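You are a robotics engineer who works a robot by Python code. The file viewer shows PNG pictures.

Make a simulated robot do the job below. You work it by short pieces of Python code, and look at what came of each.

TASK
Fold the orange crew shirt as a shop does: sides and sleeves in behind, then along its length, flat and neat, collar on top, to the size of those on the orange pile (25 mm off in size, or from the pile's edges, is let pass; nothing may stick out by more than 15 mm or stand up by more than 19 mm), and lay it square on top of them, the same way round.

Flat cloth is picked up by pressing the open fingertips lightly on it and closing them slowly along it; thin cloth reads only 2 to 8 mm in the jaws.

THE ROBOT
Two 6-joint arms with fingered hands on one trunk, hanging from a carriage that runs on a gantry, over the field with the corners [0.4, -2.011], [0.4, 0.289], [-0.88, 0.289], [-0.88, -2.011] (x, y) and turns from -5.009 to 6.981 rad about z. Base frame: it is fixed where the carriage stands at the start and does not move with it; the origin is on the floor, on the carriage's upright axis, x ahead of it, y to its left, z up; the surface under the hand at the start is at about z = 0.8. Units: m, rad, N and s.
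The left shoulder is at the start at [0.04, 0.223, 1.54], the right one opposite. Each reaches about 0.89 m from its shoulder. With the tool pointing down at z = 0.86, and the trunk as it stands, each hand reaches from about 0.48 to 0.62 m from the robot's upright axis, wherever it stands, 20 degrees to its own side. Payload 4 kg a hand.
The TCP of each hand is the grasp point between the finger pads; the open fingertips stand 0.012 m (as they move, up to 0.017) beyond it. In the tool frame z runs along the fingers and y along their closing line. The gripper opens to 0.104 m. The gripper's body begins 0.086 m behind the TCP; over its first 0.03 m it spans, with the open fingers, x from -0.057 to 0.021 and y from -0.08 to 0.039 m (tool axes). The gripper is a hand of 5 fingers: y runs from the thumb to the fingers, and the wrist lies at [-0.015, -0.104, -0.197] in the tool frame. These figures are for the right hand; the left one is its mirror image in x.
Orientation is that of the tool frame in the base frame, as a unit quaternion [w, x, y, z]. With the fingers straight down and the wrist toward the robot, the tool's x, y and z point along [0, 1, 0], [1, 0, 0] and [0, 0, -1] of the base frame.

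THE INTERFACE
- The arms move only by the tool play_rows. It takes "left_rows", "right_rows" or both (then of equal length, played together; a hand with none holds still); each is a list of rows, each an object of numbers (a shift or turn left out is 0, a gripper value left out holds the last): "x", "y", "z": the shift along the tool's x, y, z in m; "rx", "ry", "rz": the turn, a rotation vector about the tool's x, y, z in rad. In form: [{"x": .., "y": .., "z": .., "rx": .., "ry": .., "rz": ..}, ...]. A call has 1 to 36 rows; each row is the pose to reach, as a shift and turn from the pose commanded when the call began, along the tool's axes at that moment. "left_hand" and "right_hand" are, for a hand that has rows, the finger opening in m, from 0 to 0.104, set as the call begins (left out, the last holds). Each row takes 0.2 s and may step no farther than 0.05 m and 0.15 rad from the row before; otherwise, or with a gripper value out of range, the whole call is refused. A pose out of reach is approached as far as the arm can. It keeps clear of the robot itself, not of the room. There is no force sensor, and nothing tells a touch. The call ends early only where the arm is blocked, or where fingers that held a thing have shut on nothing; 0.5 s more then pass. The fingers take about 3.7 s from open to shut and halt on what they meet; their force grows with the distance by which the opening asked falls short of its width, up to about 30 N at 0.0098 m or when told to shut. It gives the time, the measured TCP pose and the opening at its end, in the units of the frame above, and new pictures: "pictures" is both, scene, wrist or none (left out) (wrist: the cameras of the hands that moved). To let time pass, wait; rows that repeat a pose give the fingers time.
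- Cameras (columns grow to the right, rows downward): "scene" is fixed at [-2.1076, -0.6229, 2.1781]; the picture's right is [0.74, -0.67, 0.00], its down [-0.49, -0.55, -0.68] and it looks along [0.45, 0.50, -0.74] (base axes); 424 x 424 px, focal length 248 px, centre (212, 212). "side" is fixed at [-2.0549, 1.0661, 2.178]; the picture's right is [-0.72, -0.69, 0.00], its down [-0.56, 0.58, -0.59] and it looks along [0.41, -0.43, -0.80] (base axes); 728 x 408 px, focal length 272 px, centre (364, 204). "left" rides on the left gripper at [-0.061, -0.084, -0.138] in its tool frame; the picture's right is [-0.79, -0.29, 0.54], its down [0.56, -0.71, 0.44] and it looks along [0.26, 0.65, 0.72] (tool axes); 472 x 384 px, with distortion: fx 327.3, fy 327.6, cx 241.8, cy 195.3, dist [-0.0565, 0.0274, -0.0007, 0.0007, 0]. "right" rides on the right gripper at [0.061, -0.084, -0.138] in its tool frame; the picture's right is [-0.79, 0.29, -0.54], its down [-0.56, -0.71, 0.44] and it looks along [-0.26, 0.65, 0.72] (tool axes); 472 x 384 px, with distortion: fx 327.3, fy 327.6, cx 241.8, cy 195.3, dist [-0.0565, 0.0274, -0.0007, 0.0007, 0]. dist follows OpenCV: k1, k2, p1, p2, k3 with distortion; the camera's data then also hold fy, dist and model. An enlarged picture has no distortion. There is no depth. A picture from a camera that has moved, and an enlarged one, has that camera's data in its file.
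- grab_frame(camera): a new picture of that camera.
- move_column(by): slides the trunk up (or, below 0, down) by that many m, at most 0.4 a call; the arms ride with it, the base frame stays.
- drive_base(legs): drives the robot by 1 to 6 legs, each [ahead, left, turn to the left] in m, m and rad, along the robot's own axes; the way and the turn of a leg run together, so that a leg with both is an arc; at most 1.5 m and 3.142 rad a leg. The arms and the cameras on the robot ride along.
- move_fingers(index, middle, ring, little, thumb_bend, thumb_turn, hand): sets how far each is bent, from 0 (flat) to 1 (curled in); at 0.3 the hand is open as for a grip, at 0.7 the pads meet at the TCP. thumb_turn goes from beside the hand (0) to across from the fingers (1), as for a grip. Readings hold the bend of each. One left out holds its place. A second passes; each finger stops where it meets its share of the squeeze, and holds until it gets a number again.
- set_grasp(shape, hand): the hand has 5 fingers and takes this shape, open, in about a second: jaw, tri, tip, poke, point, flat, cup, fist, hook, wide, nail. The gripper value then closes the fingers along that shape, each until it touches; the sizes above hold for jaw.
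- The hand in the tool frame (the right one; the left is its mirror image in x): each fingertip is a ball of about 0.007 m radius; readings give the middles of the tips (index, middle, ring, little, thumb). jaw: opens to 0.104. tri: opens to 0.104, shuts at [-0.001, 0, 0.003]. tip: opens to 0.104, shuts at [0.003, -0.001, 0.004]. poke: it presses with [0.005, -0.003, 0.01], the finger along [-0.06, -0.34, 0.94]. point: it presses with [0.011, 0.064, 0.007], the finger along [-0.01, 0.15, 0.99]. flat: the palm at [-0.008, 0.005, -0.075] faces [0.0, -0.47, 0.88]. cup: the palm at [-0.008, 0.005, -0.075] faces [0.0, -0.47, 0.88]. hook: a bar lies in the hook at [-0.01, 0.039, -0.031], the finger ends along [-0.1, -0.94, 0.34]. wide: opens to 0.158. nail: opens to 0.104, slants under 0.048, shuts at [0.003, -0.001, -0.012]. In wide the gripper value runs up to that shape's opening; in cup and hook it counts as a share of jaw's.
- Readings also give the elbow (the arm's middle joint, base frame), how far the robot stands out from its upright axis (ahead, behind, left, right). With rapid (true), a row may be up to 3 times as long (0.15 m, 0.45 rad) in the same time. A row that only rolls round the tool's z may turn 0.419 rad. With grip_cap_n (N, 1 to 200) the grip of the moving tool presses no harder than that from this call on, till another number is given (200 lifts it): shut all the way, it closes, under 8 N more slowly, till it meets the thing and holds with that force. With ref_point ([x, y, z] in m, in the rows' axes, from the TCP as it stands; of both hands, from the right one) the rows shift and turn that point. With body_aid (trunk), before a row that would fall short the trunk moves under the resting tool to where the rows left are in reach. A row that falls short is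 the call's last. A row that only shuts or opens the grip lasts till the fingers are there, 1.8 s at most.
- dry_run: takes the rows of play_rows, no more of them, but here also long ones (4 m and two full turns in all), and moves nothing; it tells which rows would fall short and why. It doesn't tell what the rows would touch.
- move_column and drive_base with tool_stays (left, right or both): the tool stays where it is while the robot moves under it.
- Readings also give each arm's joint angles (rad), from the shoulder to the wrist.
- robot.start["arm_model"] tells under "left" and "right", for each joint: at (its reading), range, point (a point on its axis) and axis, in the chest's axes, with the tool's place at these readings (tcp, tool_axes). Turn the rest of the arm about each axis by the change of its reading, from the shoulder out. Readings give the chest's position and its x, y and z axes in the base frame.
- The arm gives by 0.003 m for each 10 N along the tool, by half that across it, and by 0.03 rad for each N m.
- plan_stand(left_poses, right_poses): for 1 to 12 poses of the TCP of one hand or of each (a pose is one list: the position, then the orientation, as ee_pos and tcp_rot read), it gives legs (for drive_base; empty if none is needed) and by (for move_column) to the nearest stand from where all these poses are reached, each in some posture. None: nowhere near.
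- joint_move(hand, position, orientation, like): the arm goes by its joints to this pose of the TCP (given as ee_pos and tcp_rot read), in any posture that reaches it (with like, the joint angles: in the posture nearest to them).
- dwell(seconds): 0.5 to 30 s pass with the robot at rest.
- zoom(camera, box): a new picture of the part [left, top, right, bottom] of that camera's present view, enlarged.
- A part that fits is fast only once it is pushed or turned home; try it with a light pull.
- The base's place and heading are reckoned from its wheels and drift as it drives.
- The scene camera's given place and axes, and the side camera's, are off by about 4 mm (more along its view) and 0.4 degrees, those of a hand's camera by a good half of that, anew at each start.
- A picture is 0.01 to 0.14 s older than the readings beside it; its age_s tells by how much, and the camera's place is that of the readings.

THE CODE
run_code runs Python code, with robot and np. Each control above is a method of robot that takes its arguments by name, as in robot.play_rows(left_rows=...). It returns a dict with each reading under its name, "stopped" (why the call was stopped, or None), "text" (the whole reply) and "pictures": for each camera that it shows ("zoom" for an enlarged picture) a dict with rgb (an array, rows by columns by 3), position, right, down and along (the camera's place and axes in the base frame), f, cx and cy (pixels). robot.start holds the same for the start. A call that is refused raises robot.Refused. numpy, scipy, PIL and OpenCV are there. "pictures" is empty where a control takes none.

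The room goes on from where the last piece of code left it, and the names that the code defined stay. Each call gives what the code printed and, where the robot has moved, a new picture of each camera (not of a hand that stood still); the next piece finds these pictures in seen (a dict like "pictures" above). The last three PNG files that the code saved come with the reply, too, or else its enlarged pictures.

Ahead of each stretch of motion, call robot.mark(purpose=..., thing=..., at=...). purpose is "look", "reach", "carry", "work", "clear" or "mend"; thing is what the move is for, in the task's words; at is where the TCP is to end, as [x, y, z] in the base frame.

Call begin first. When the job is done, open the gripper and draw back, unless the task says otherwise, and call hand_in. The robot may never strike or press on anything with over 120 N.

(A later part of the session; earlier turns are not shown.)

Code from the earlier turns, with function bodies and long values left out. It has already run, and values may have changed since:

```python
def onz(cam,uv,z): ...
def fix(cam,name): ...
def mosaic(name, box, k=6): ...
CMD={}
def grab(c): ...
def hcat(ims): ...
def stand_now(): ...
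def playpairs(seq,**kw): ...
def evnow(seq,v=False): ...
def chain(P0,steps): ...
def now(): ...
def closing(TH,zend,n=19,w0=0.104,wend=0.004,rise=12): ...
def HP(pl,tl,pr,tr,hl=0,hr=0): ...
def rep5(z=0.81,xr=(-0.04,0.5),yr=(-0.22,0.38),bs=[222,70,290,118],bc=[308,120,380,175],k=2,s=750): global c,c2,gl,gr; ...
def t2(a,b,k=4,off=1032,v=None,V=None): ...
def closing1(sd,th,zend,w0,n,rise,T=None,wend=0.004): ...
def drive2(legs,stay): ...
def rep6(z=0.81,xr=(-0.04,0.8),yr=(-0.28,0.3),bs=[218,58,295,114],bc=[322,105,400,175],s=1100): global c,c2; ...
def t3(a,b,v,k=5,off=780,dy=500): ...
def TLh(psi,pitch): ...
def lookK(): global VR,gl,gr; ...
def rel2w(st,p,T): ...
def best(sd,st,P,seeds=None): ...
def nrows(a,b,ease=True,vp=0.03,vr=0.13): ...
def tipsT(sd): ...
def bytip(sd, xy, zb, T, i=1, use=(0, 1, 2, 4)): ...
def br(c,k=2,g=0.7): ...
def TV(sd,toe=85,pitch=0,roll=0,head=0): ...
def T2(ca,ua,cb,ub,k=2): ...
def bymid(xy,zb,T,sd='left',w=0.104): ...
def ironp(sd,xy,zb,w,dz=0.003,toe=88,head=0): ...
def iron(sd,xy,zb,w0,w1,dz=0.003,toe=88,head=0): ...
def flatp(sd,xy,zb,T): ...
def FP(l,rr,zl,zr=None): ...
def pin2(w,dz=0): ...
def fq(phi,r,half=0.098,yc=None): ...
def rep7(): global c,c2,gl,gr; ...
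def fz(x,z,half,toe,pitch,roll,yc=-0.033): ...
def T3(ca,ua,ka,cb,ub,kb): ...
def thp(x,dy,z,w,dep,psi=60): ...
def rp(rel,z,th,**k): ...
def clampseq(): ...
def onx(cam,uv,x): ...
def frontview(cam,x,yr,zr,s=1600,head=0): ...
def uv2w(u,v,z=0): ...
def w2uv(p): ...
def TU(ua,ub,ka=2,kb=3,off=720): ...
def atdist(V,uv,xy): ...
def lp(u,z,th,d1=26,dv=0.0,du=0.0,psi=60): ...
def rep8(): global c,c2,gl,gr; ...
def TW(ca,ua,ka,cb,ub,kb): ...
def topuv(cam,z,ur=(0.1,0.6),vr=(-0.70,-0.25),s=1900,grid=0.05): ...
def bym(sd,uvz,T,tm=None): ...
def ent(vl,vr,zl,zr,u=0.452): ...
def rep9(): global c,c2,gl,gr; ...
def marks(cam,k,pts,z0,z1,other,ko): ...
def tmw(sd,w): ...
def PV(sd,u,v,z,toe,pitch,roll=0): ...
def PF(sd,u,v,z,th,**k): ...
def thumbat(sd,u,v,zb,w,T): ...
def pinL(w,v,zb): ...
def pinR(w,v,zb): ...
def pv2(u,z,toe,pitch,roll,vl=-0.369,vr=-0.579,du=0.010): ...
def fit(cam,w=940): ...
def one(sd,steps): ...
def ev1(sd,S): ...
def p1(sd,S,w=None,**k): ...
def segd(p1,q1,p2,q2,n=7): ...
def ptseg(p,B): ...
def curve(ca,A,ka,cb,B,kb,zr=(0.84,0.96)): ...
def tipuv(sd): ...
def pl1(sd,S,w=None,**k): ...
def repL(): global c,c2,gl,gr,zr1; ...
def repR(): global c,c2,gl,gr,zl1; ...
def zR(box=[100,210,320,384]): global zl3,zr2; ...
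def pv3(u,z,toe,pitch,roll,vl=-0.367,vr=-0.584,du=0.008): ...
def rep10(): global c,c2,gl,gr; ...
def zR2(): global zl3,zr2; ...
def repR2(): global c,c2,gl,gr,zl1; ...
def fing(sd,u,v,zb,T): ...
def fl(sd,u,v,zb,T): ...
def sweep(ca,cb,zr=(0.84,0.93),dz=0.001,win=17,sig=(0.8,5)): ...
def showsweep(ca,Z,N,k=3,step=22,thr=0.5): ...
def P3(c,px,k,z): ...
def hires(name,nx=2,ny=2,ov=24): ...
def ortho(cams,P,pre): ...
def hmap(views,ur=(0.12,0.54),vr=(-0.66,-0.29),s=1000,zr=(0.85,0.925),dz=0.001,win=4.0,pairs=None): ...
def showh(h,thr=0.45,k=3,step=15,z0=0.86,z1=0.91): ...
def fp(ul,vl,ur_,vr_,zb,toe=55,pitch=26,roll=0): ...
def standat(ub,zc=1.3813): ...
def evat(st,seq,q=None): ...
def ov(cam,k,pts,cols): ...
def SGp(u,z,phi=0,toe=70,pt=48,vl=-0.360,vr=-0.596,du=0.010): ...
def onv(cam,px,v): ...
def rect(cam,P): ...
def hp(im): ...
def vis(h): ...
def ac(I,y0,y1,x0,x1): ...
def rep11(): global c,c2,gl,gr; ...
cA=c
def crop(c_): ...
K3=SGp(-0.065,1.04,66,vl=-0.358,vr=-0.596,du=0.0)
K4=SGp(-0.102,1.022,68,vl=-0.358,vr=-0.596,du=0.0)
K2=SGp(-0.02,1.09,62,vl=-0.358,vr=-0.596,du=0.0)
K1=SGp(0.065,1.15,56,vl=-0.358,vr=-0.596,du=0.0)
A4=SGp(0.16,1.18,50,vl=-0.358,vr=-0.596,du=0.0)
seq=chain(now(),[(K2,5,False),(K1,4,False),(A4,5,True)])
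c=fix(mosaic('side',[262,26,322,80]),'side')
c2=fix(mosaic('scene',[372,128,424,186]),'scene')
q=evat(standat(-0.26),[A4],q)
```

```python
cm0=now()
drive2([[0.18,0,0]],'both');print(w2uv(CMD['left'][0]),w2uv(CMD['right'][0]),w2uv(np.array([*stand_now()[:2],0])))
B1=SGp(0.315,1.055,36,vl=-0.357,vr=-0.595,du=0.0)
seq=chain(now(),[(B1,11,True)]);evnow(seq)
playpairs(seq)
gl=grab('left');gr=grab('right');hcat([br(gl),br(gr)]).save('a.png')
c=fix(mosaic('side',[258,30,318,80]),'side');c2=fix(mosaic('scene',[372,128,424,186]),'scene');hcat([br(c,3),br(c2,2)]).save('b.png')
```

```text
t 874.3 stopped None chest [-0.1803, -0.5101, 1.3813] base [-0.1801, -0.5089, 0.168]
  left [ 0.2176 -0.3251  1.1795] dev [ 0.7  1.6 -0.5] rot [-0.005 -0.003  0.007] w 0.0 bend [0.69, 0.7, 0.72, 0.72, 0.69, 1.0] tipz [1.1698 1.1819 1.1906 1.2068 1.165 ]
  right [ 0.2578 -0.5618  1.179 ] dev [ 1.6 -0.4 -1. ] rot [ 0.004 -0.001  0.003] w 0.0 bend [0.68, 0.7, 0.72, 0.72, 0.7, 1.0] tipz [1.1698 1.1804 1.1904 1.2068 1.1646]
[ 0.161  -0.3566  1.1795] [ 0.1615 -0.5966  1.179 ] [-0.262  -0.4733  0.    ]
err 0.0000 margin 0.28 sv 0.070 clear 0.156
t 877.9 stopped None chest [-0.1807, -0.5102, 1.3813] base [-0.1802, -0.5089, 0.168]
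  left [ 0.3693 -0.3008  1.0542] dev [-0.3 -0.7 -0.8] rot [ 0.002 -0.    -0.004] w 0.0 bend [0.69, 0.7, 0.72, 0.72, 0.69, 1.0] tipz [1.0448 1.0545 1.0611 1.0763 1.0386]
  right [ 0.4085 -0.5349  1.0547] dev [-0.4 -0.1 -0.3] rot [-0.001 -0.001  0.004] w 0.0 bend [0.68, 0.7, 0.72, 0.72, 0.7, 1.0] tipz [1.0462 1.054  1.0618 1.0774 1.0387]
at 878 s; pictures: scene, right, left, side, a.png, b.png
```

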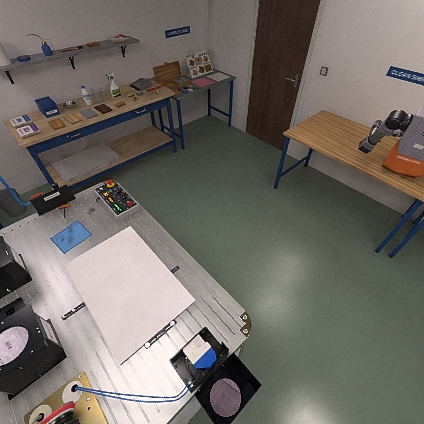

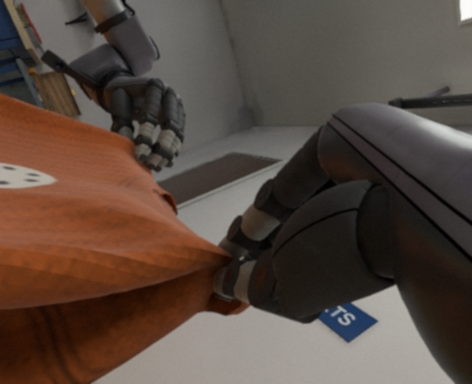

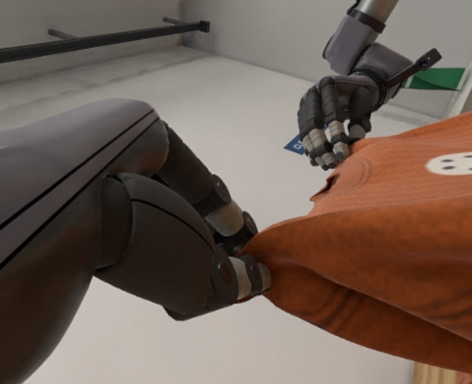

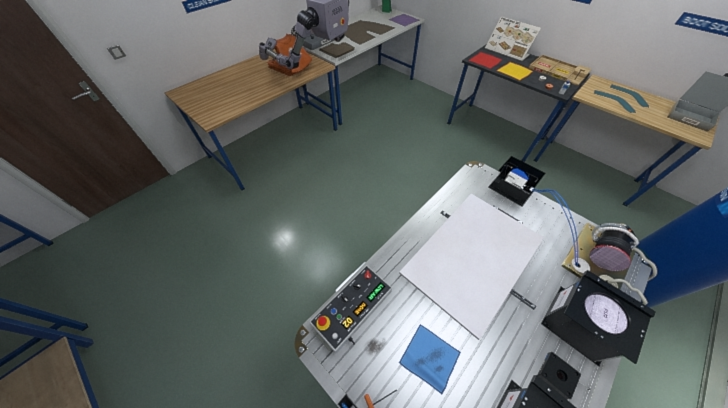

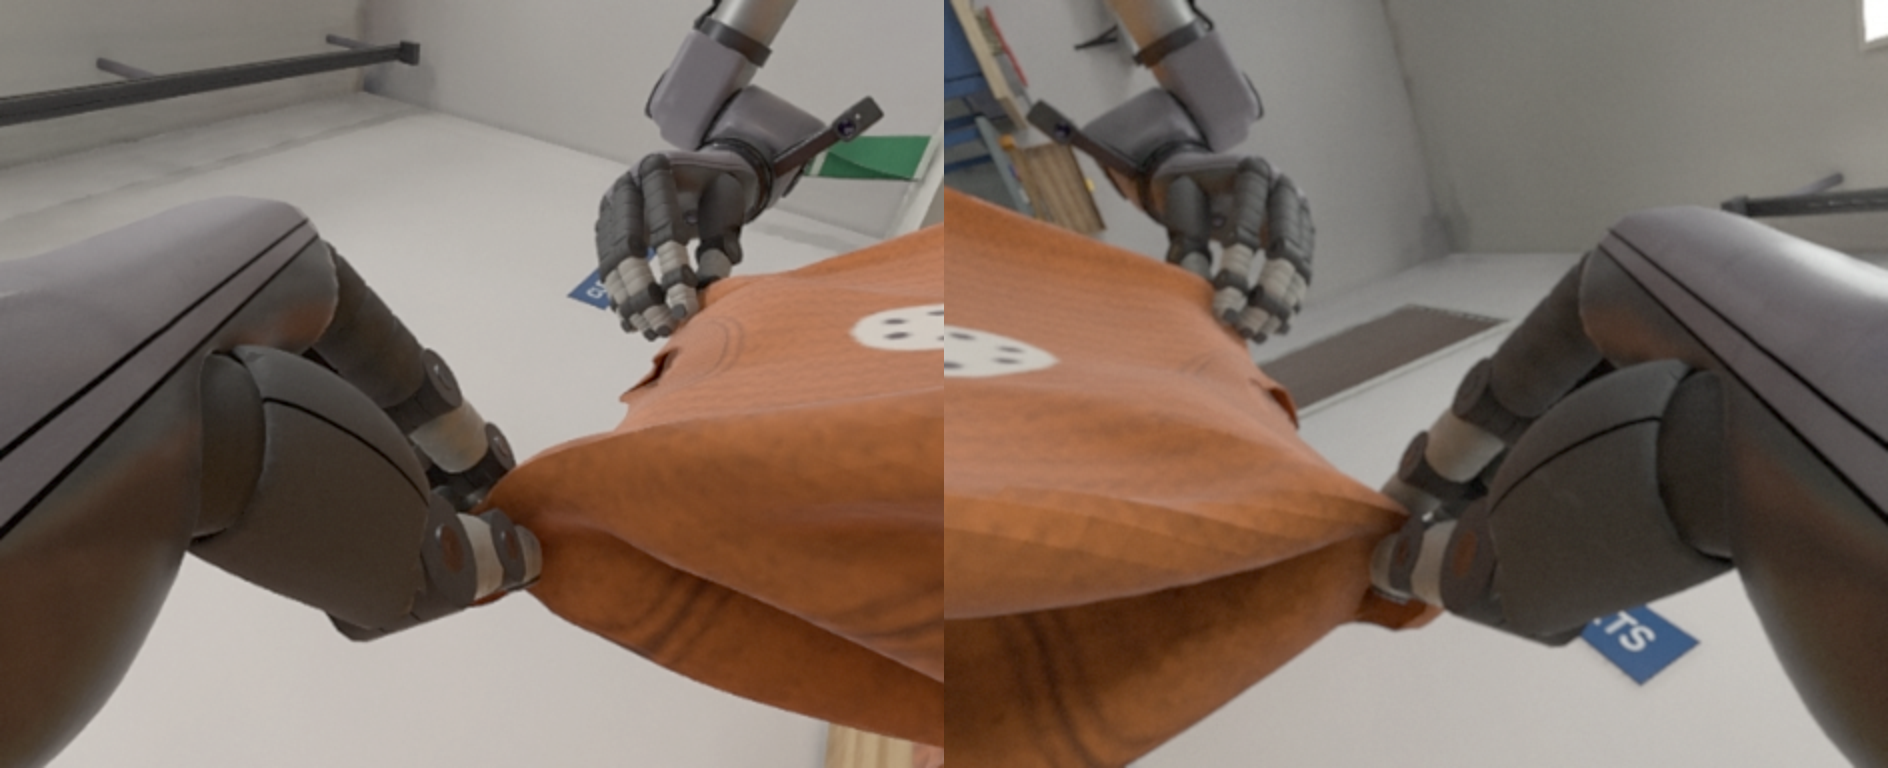

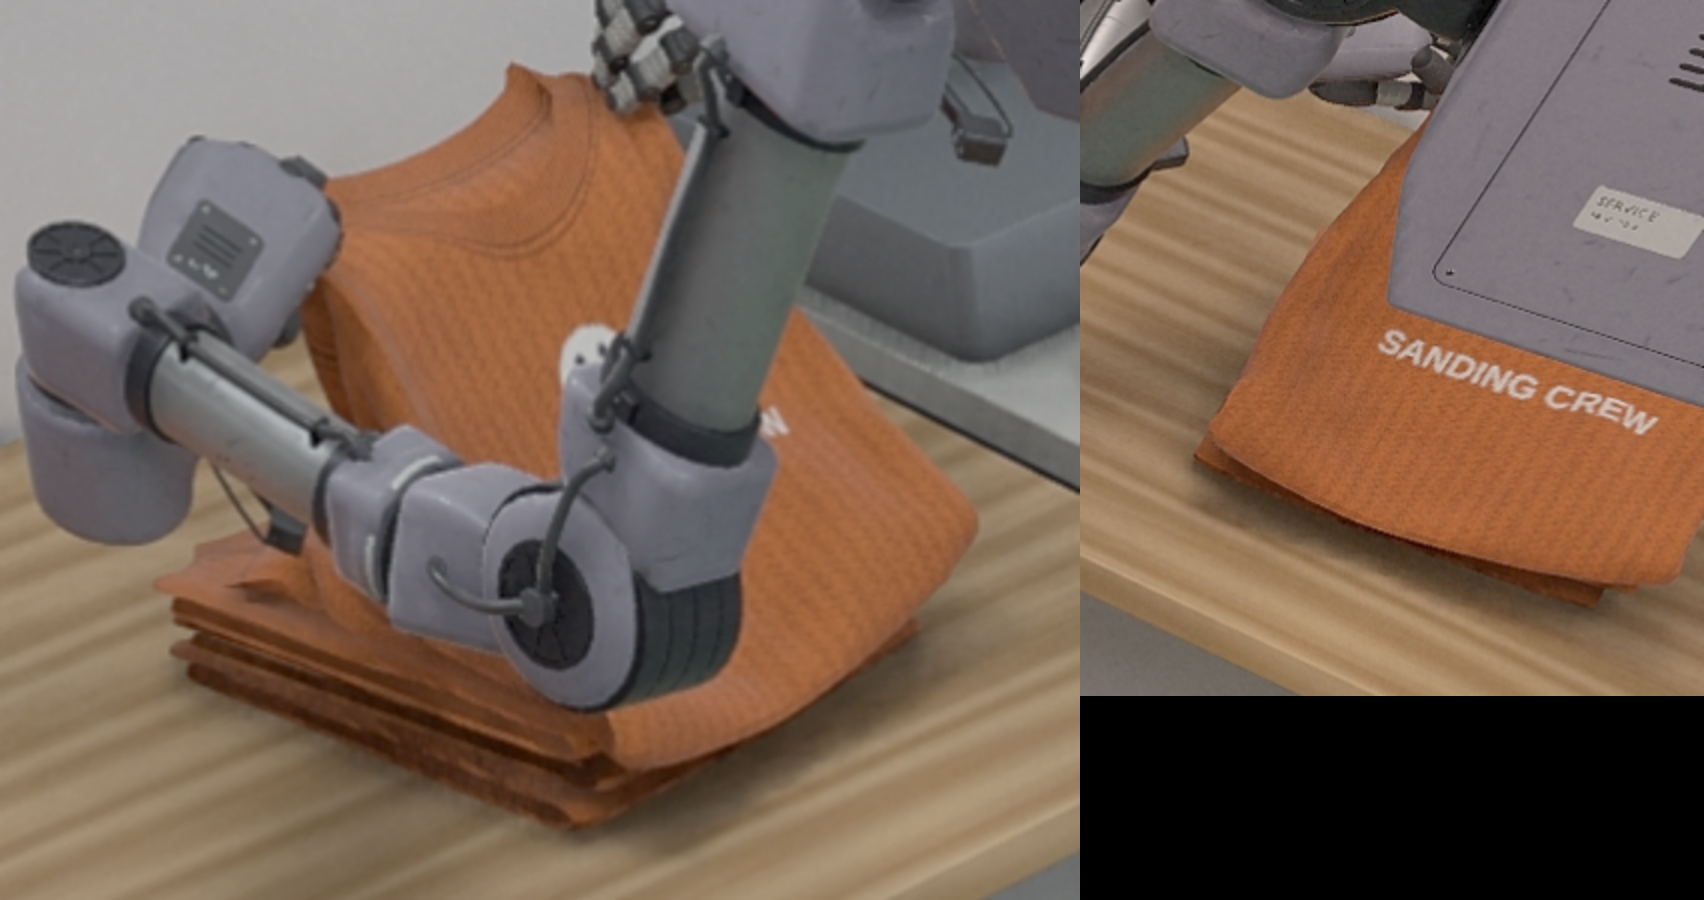

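```python
drive2([[0.195,0,0]],'both');print(w2uv(CMD['left'][0]),w2uv(CMD['right'][0]),w2uv(np.array([*stand_now()[:2],0])))
gl=grab('left');gr=grab('right');hcat([br(gl),br(gr)]).save('a.png')
c=fix(mosaic('side',[258,30,318,80]),'side');c2=fix(mosaic('scene',[372,128,424,186]),'scene');hcat([br(c,3),br(c2,2)]).save('b.png')
```

```text
t 883.1 stopped None chest [0.0105, -0.4783, 1.3814] base [0.0067, -0.4792, 0.157]
  left [ 0.3684 -0.3014  1.0543] dev [-1.2 -1.3 -0.7] rot [ 0.006 -0.001 -0.007] w 0.0 bend [0.69, 0.7, 0.72, 0.72, 0.69, 1.0] tipz [1.0449 1.0546 1.0613 1.0765 1.0388]
  right [ 0.4073 -0.5353  1.0549] dev [-1.6 -0.5 -0.1] rot [-0.001 -0.     0.002] w 0.0 bend [0.68, 0.7, 0.72, 0.72, 0.7, 1.0] tipz [1.0464 1.0542 1.062  1.0775 1.0389]
[ 0.3136 -0.3581  1.0543] [ 0.3134 -0.5952  1.0549] [-0.0686 -0.4735  0.    ]
at 883 s; pictures: scene, side, a.png, b.png
```

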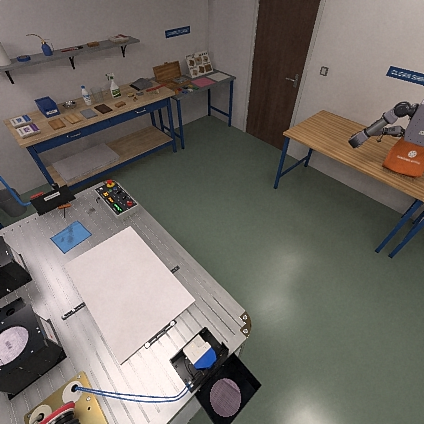

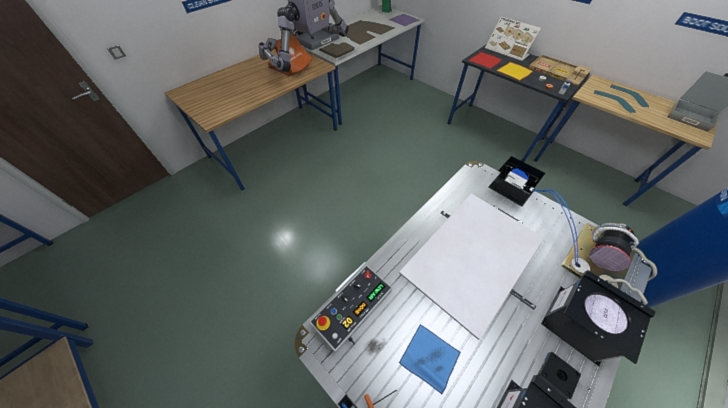

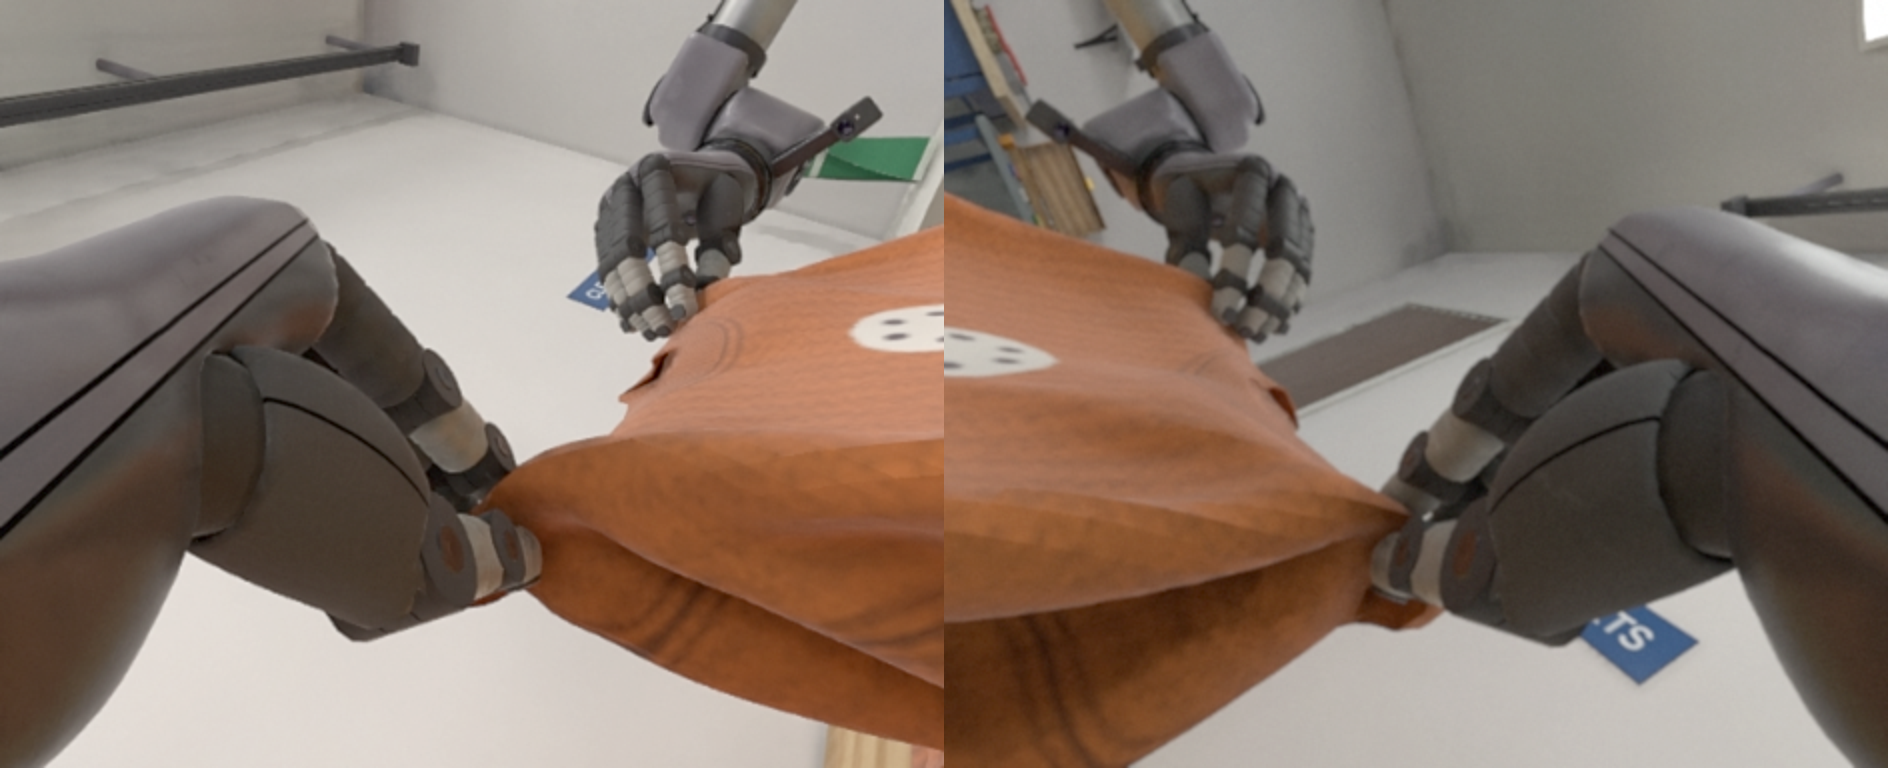

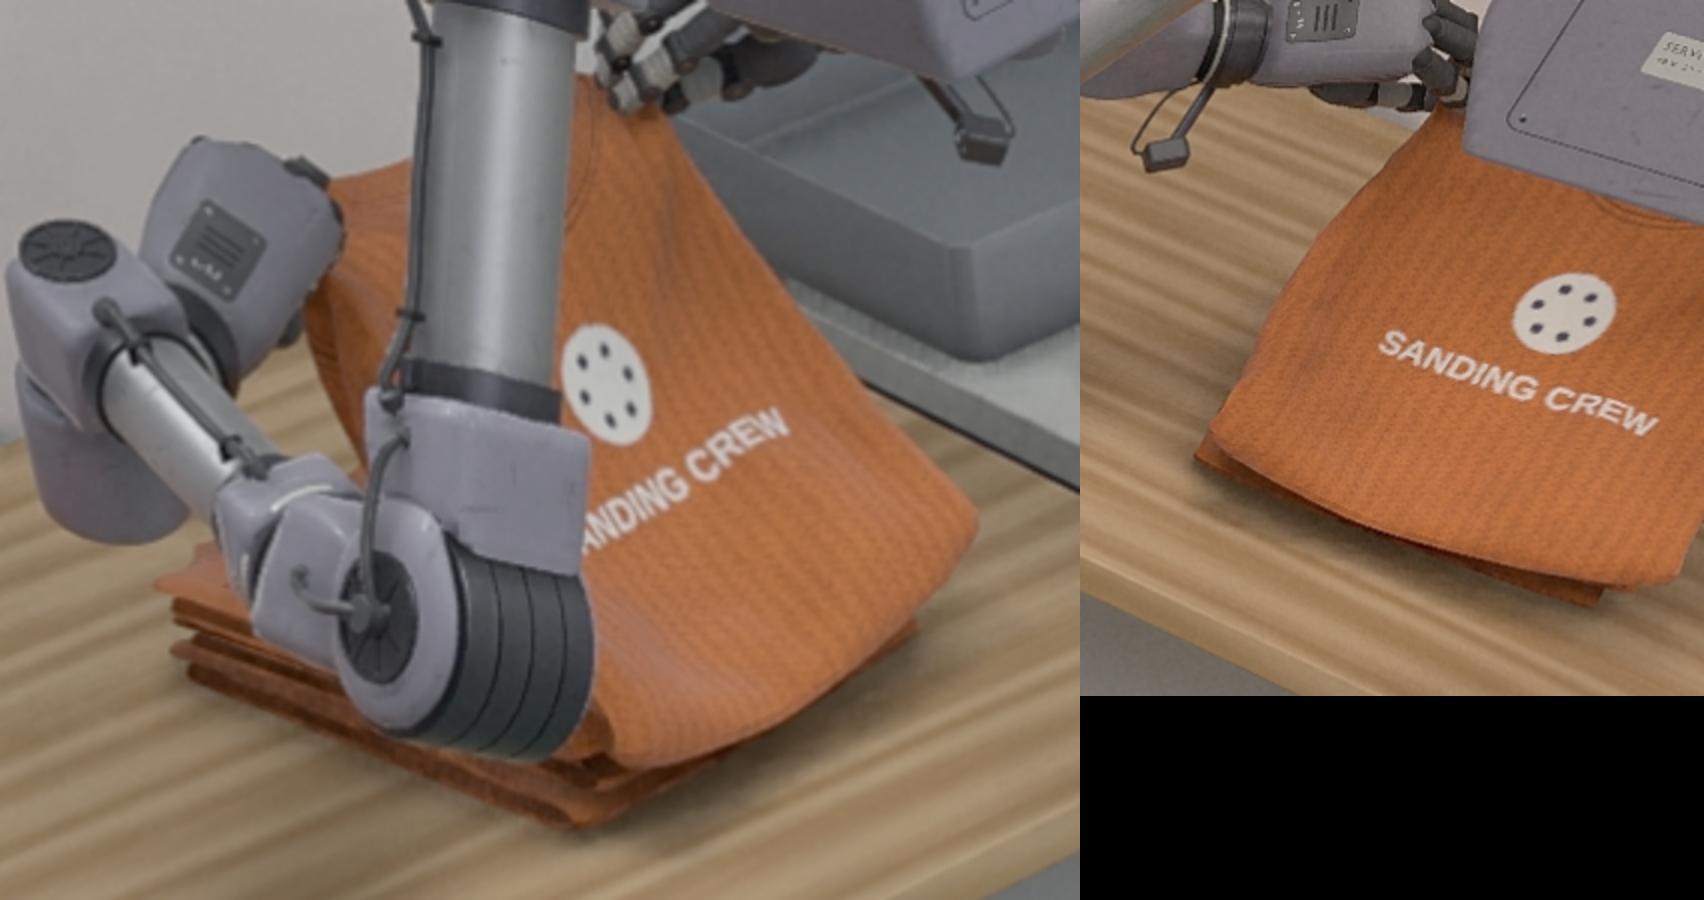

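```python
B2=SGp(0.385,1.005,22,vl=-0.357,vr=-0.595,du=0.0,pt=47);B3=SGp(0.445,0.95,6,vl=-0.357,vr=-0.595,du=0.0,pt=45)
seq=chain(now(),[(B2,6,False),(B3,7,True)]);evnow(seq)
playpairs(seq)
gl=grab('left');gr=grab('right');hcat([br(gl),br(gr)]).save('a.png')
c=fix(mosaic('side',[254,36,314,80]),'side');c2=fix(mosaic('scene',[376,134,424,184]),'scene');hcat([br(c,3),br(c2,3)]).save('b.png')
```

```text
err 0.0000 margin 0.42 sv 0.091 clear 0.155
t 886.3 stopped None chest [0.0106, -0.4784, 1.3814] base [0.0067, -0.4792, 0.157]
  left [ 0.4982 -0.2792  0.9502] dev [ 0.4 -0.5  0.2] rot [ 0.001  0.    -0.002] w 0.0 bend [0.69, 0.7, 0.72, 0.72, 0.69, 1.0] tipz [0.9417 0.9445 0.9456 0.956  0.9343]
  right [ 0.5368 -0.5127  0.9506] dev [-0.3  0.7  0.6] rot [0.003 0.001 0.001] w 0.0 bend [0.69, 0.7, 0.72, 0.72, 0.7, 1.0] tipz [0.9437 0.9439 0.9458 0.9569 0.9333]
at 887 s; pictures: scene, right, left, side, a.png, b.png
```

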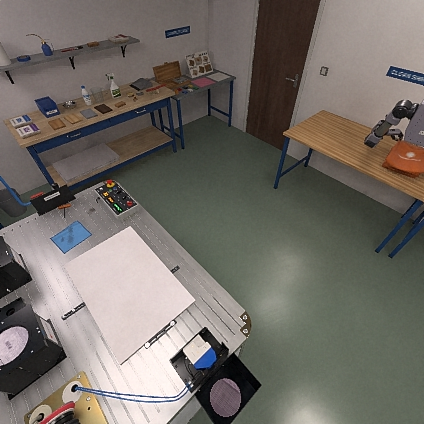

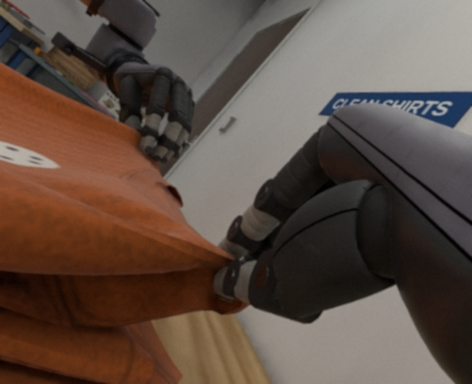

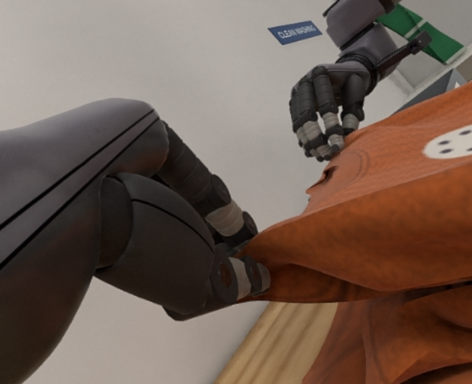

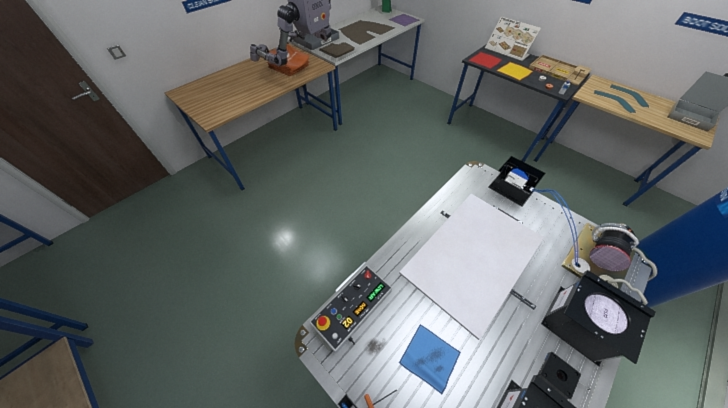

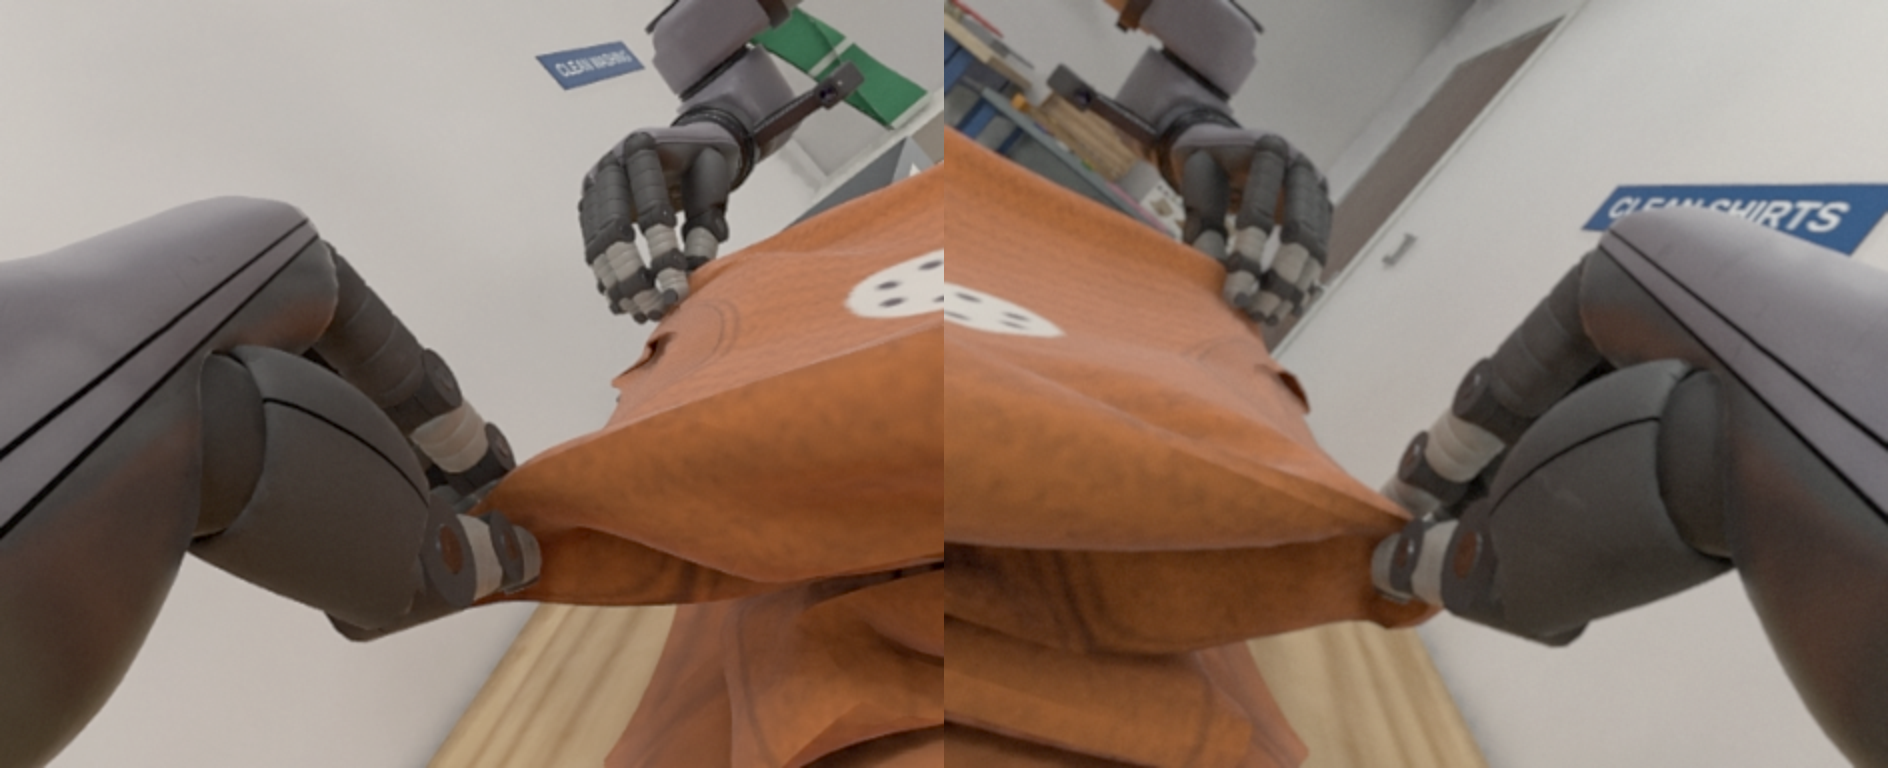

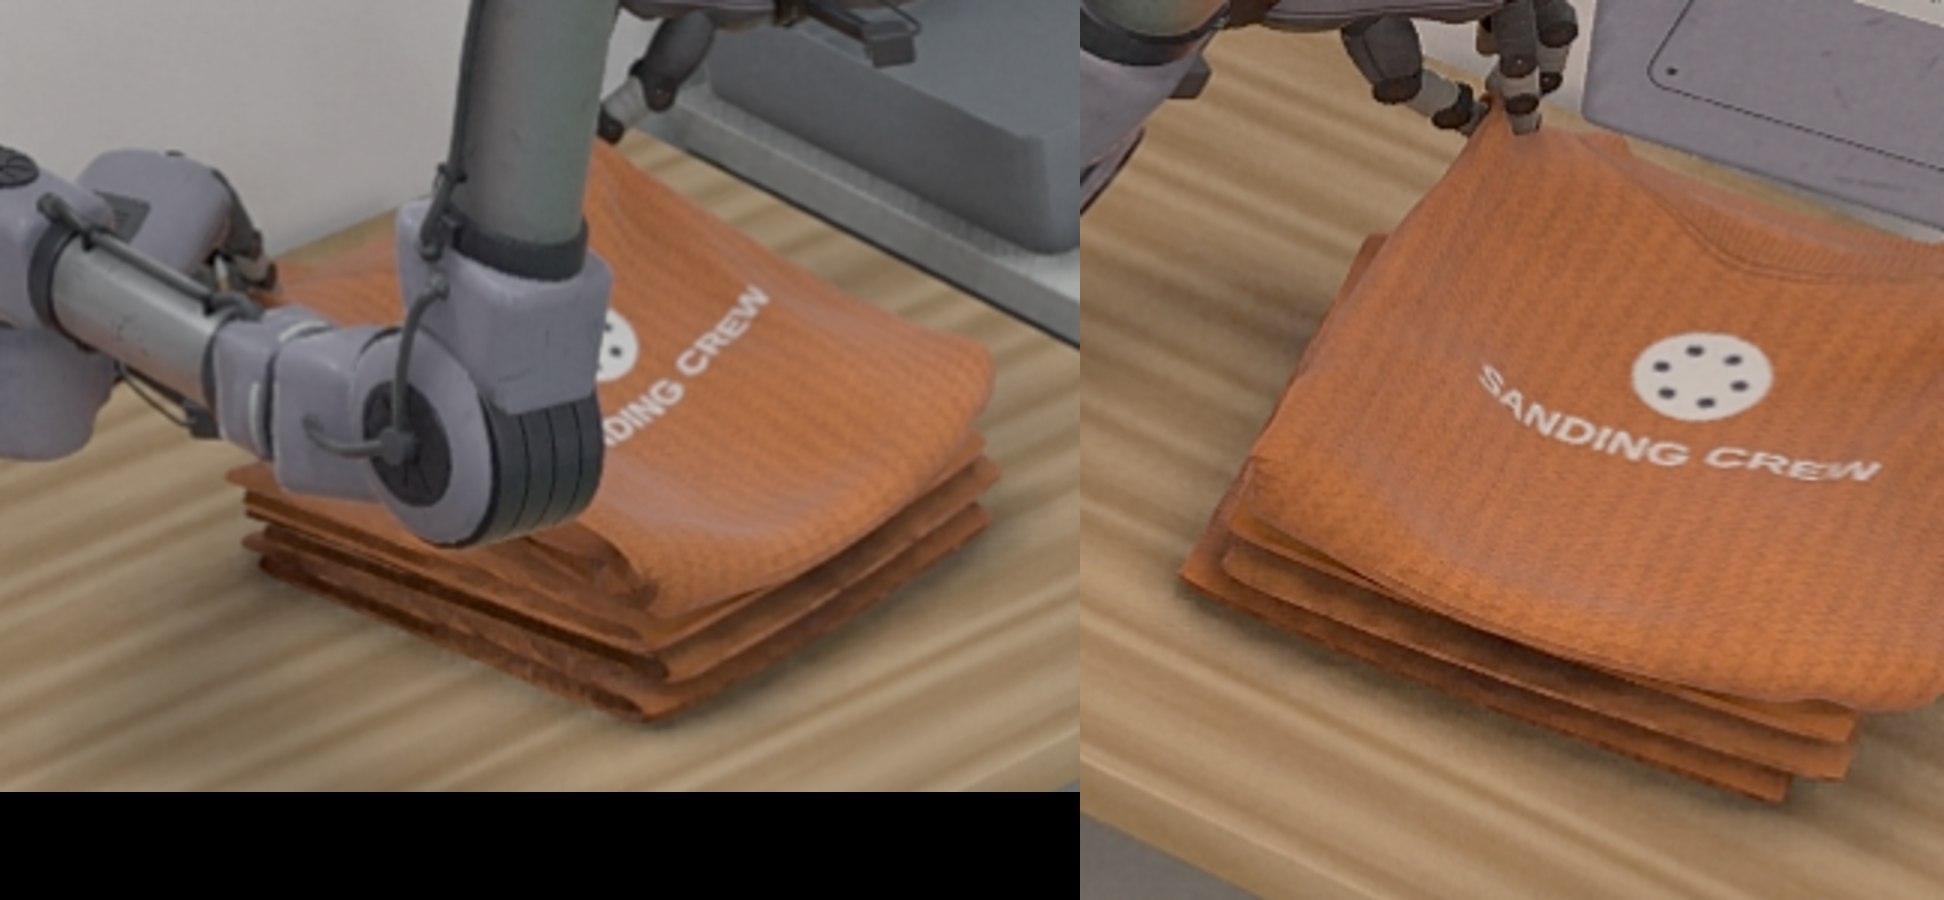

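```python
c2=fix(mosaic('scene',[376,140,424,190]),'scene')
hcat([topuv(c,0.885,ur=(0.1,0.56),vr=(-0.68,-0.28),s=2000),topuv(c2,0.885,ur=(0.1,0.56),vr=(-0.68,-0.28),s=2000)]).save('a.png')
hcat([br(c,3),br(c2,3)]).save('b.png')
```

```text
at 887 s; pictures: a.png, b.png
```

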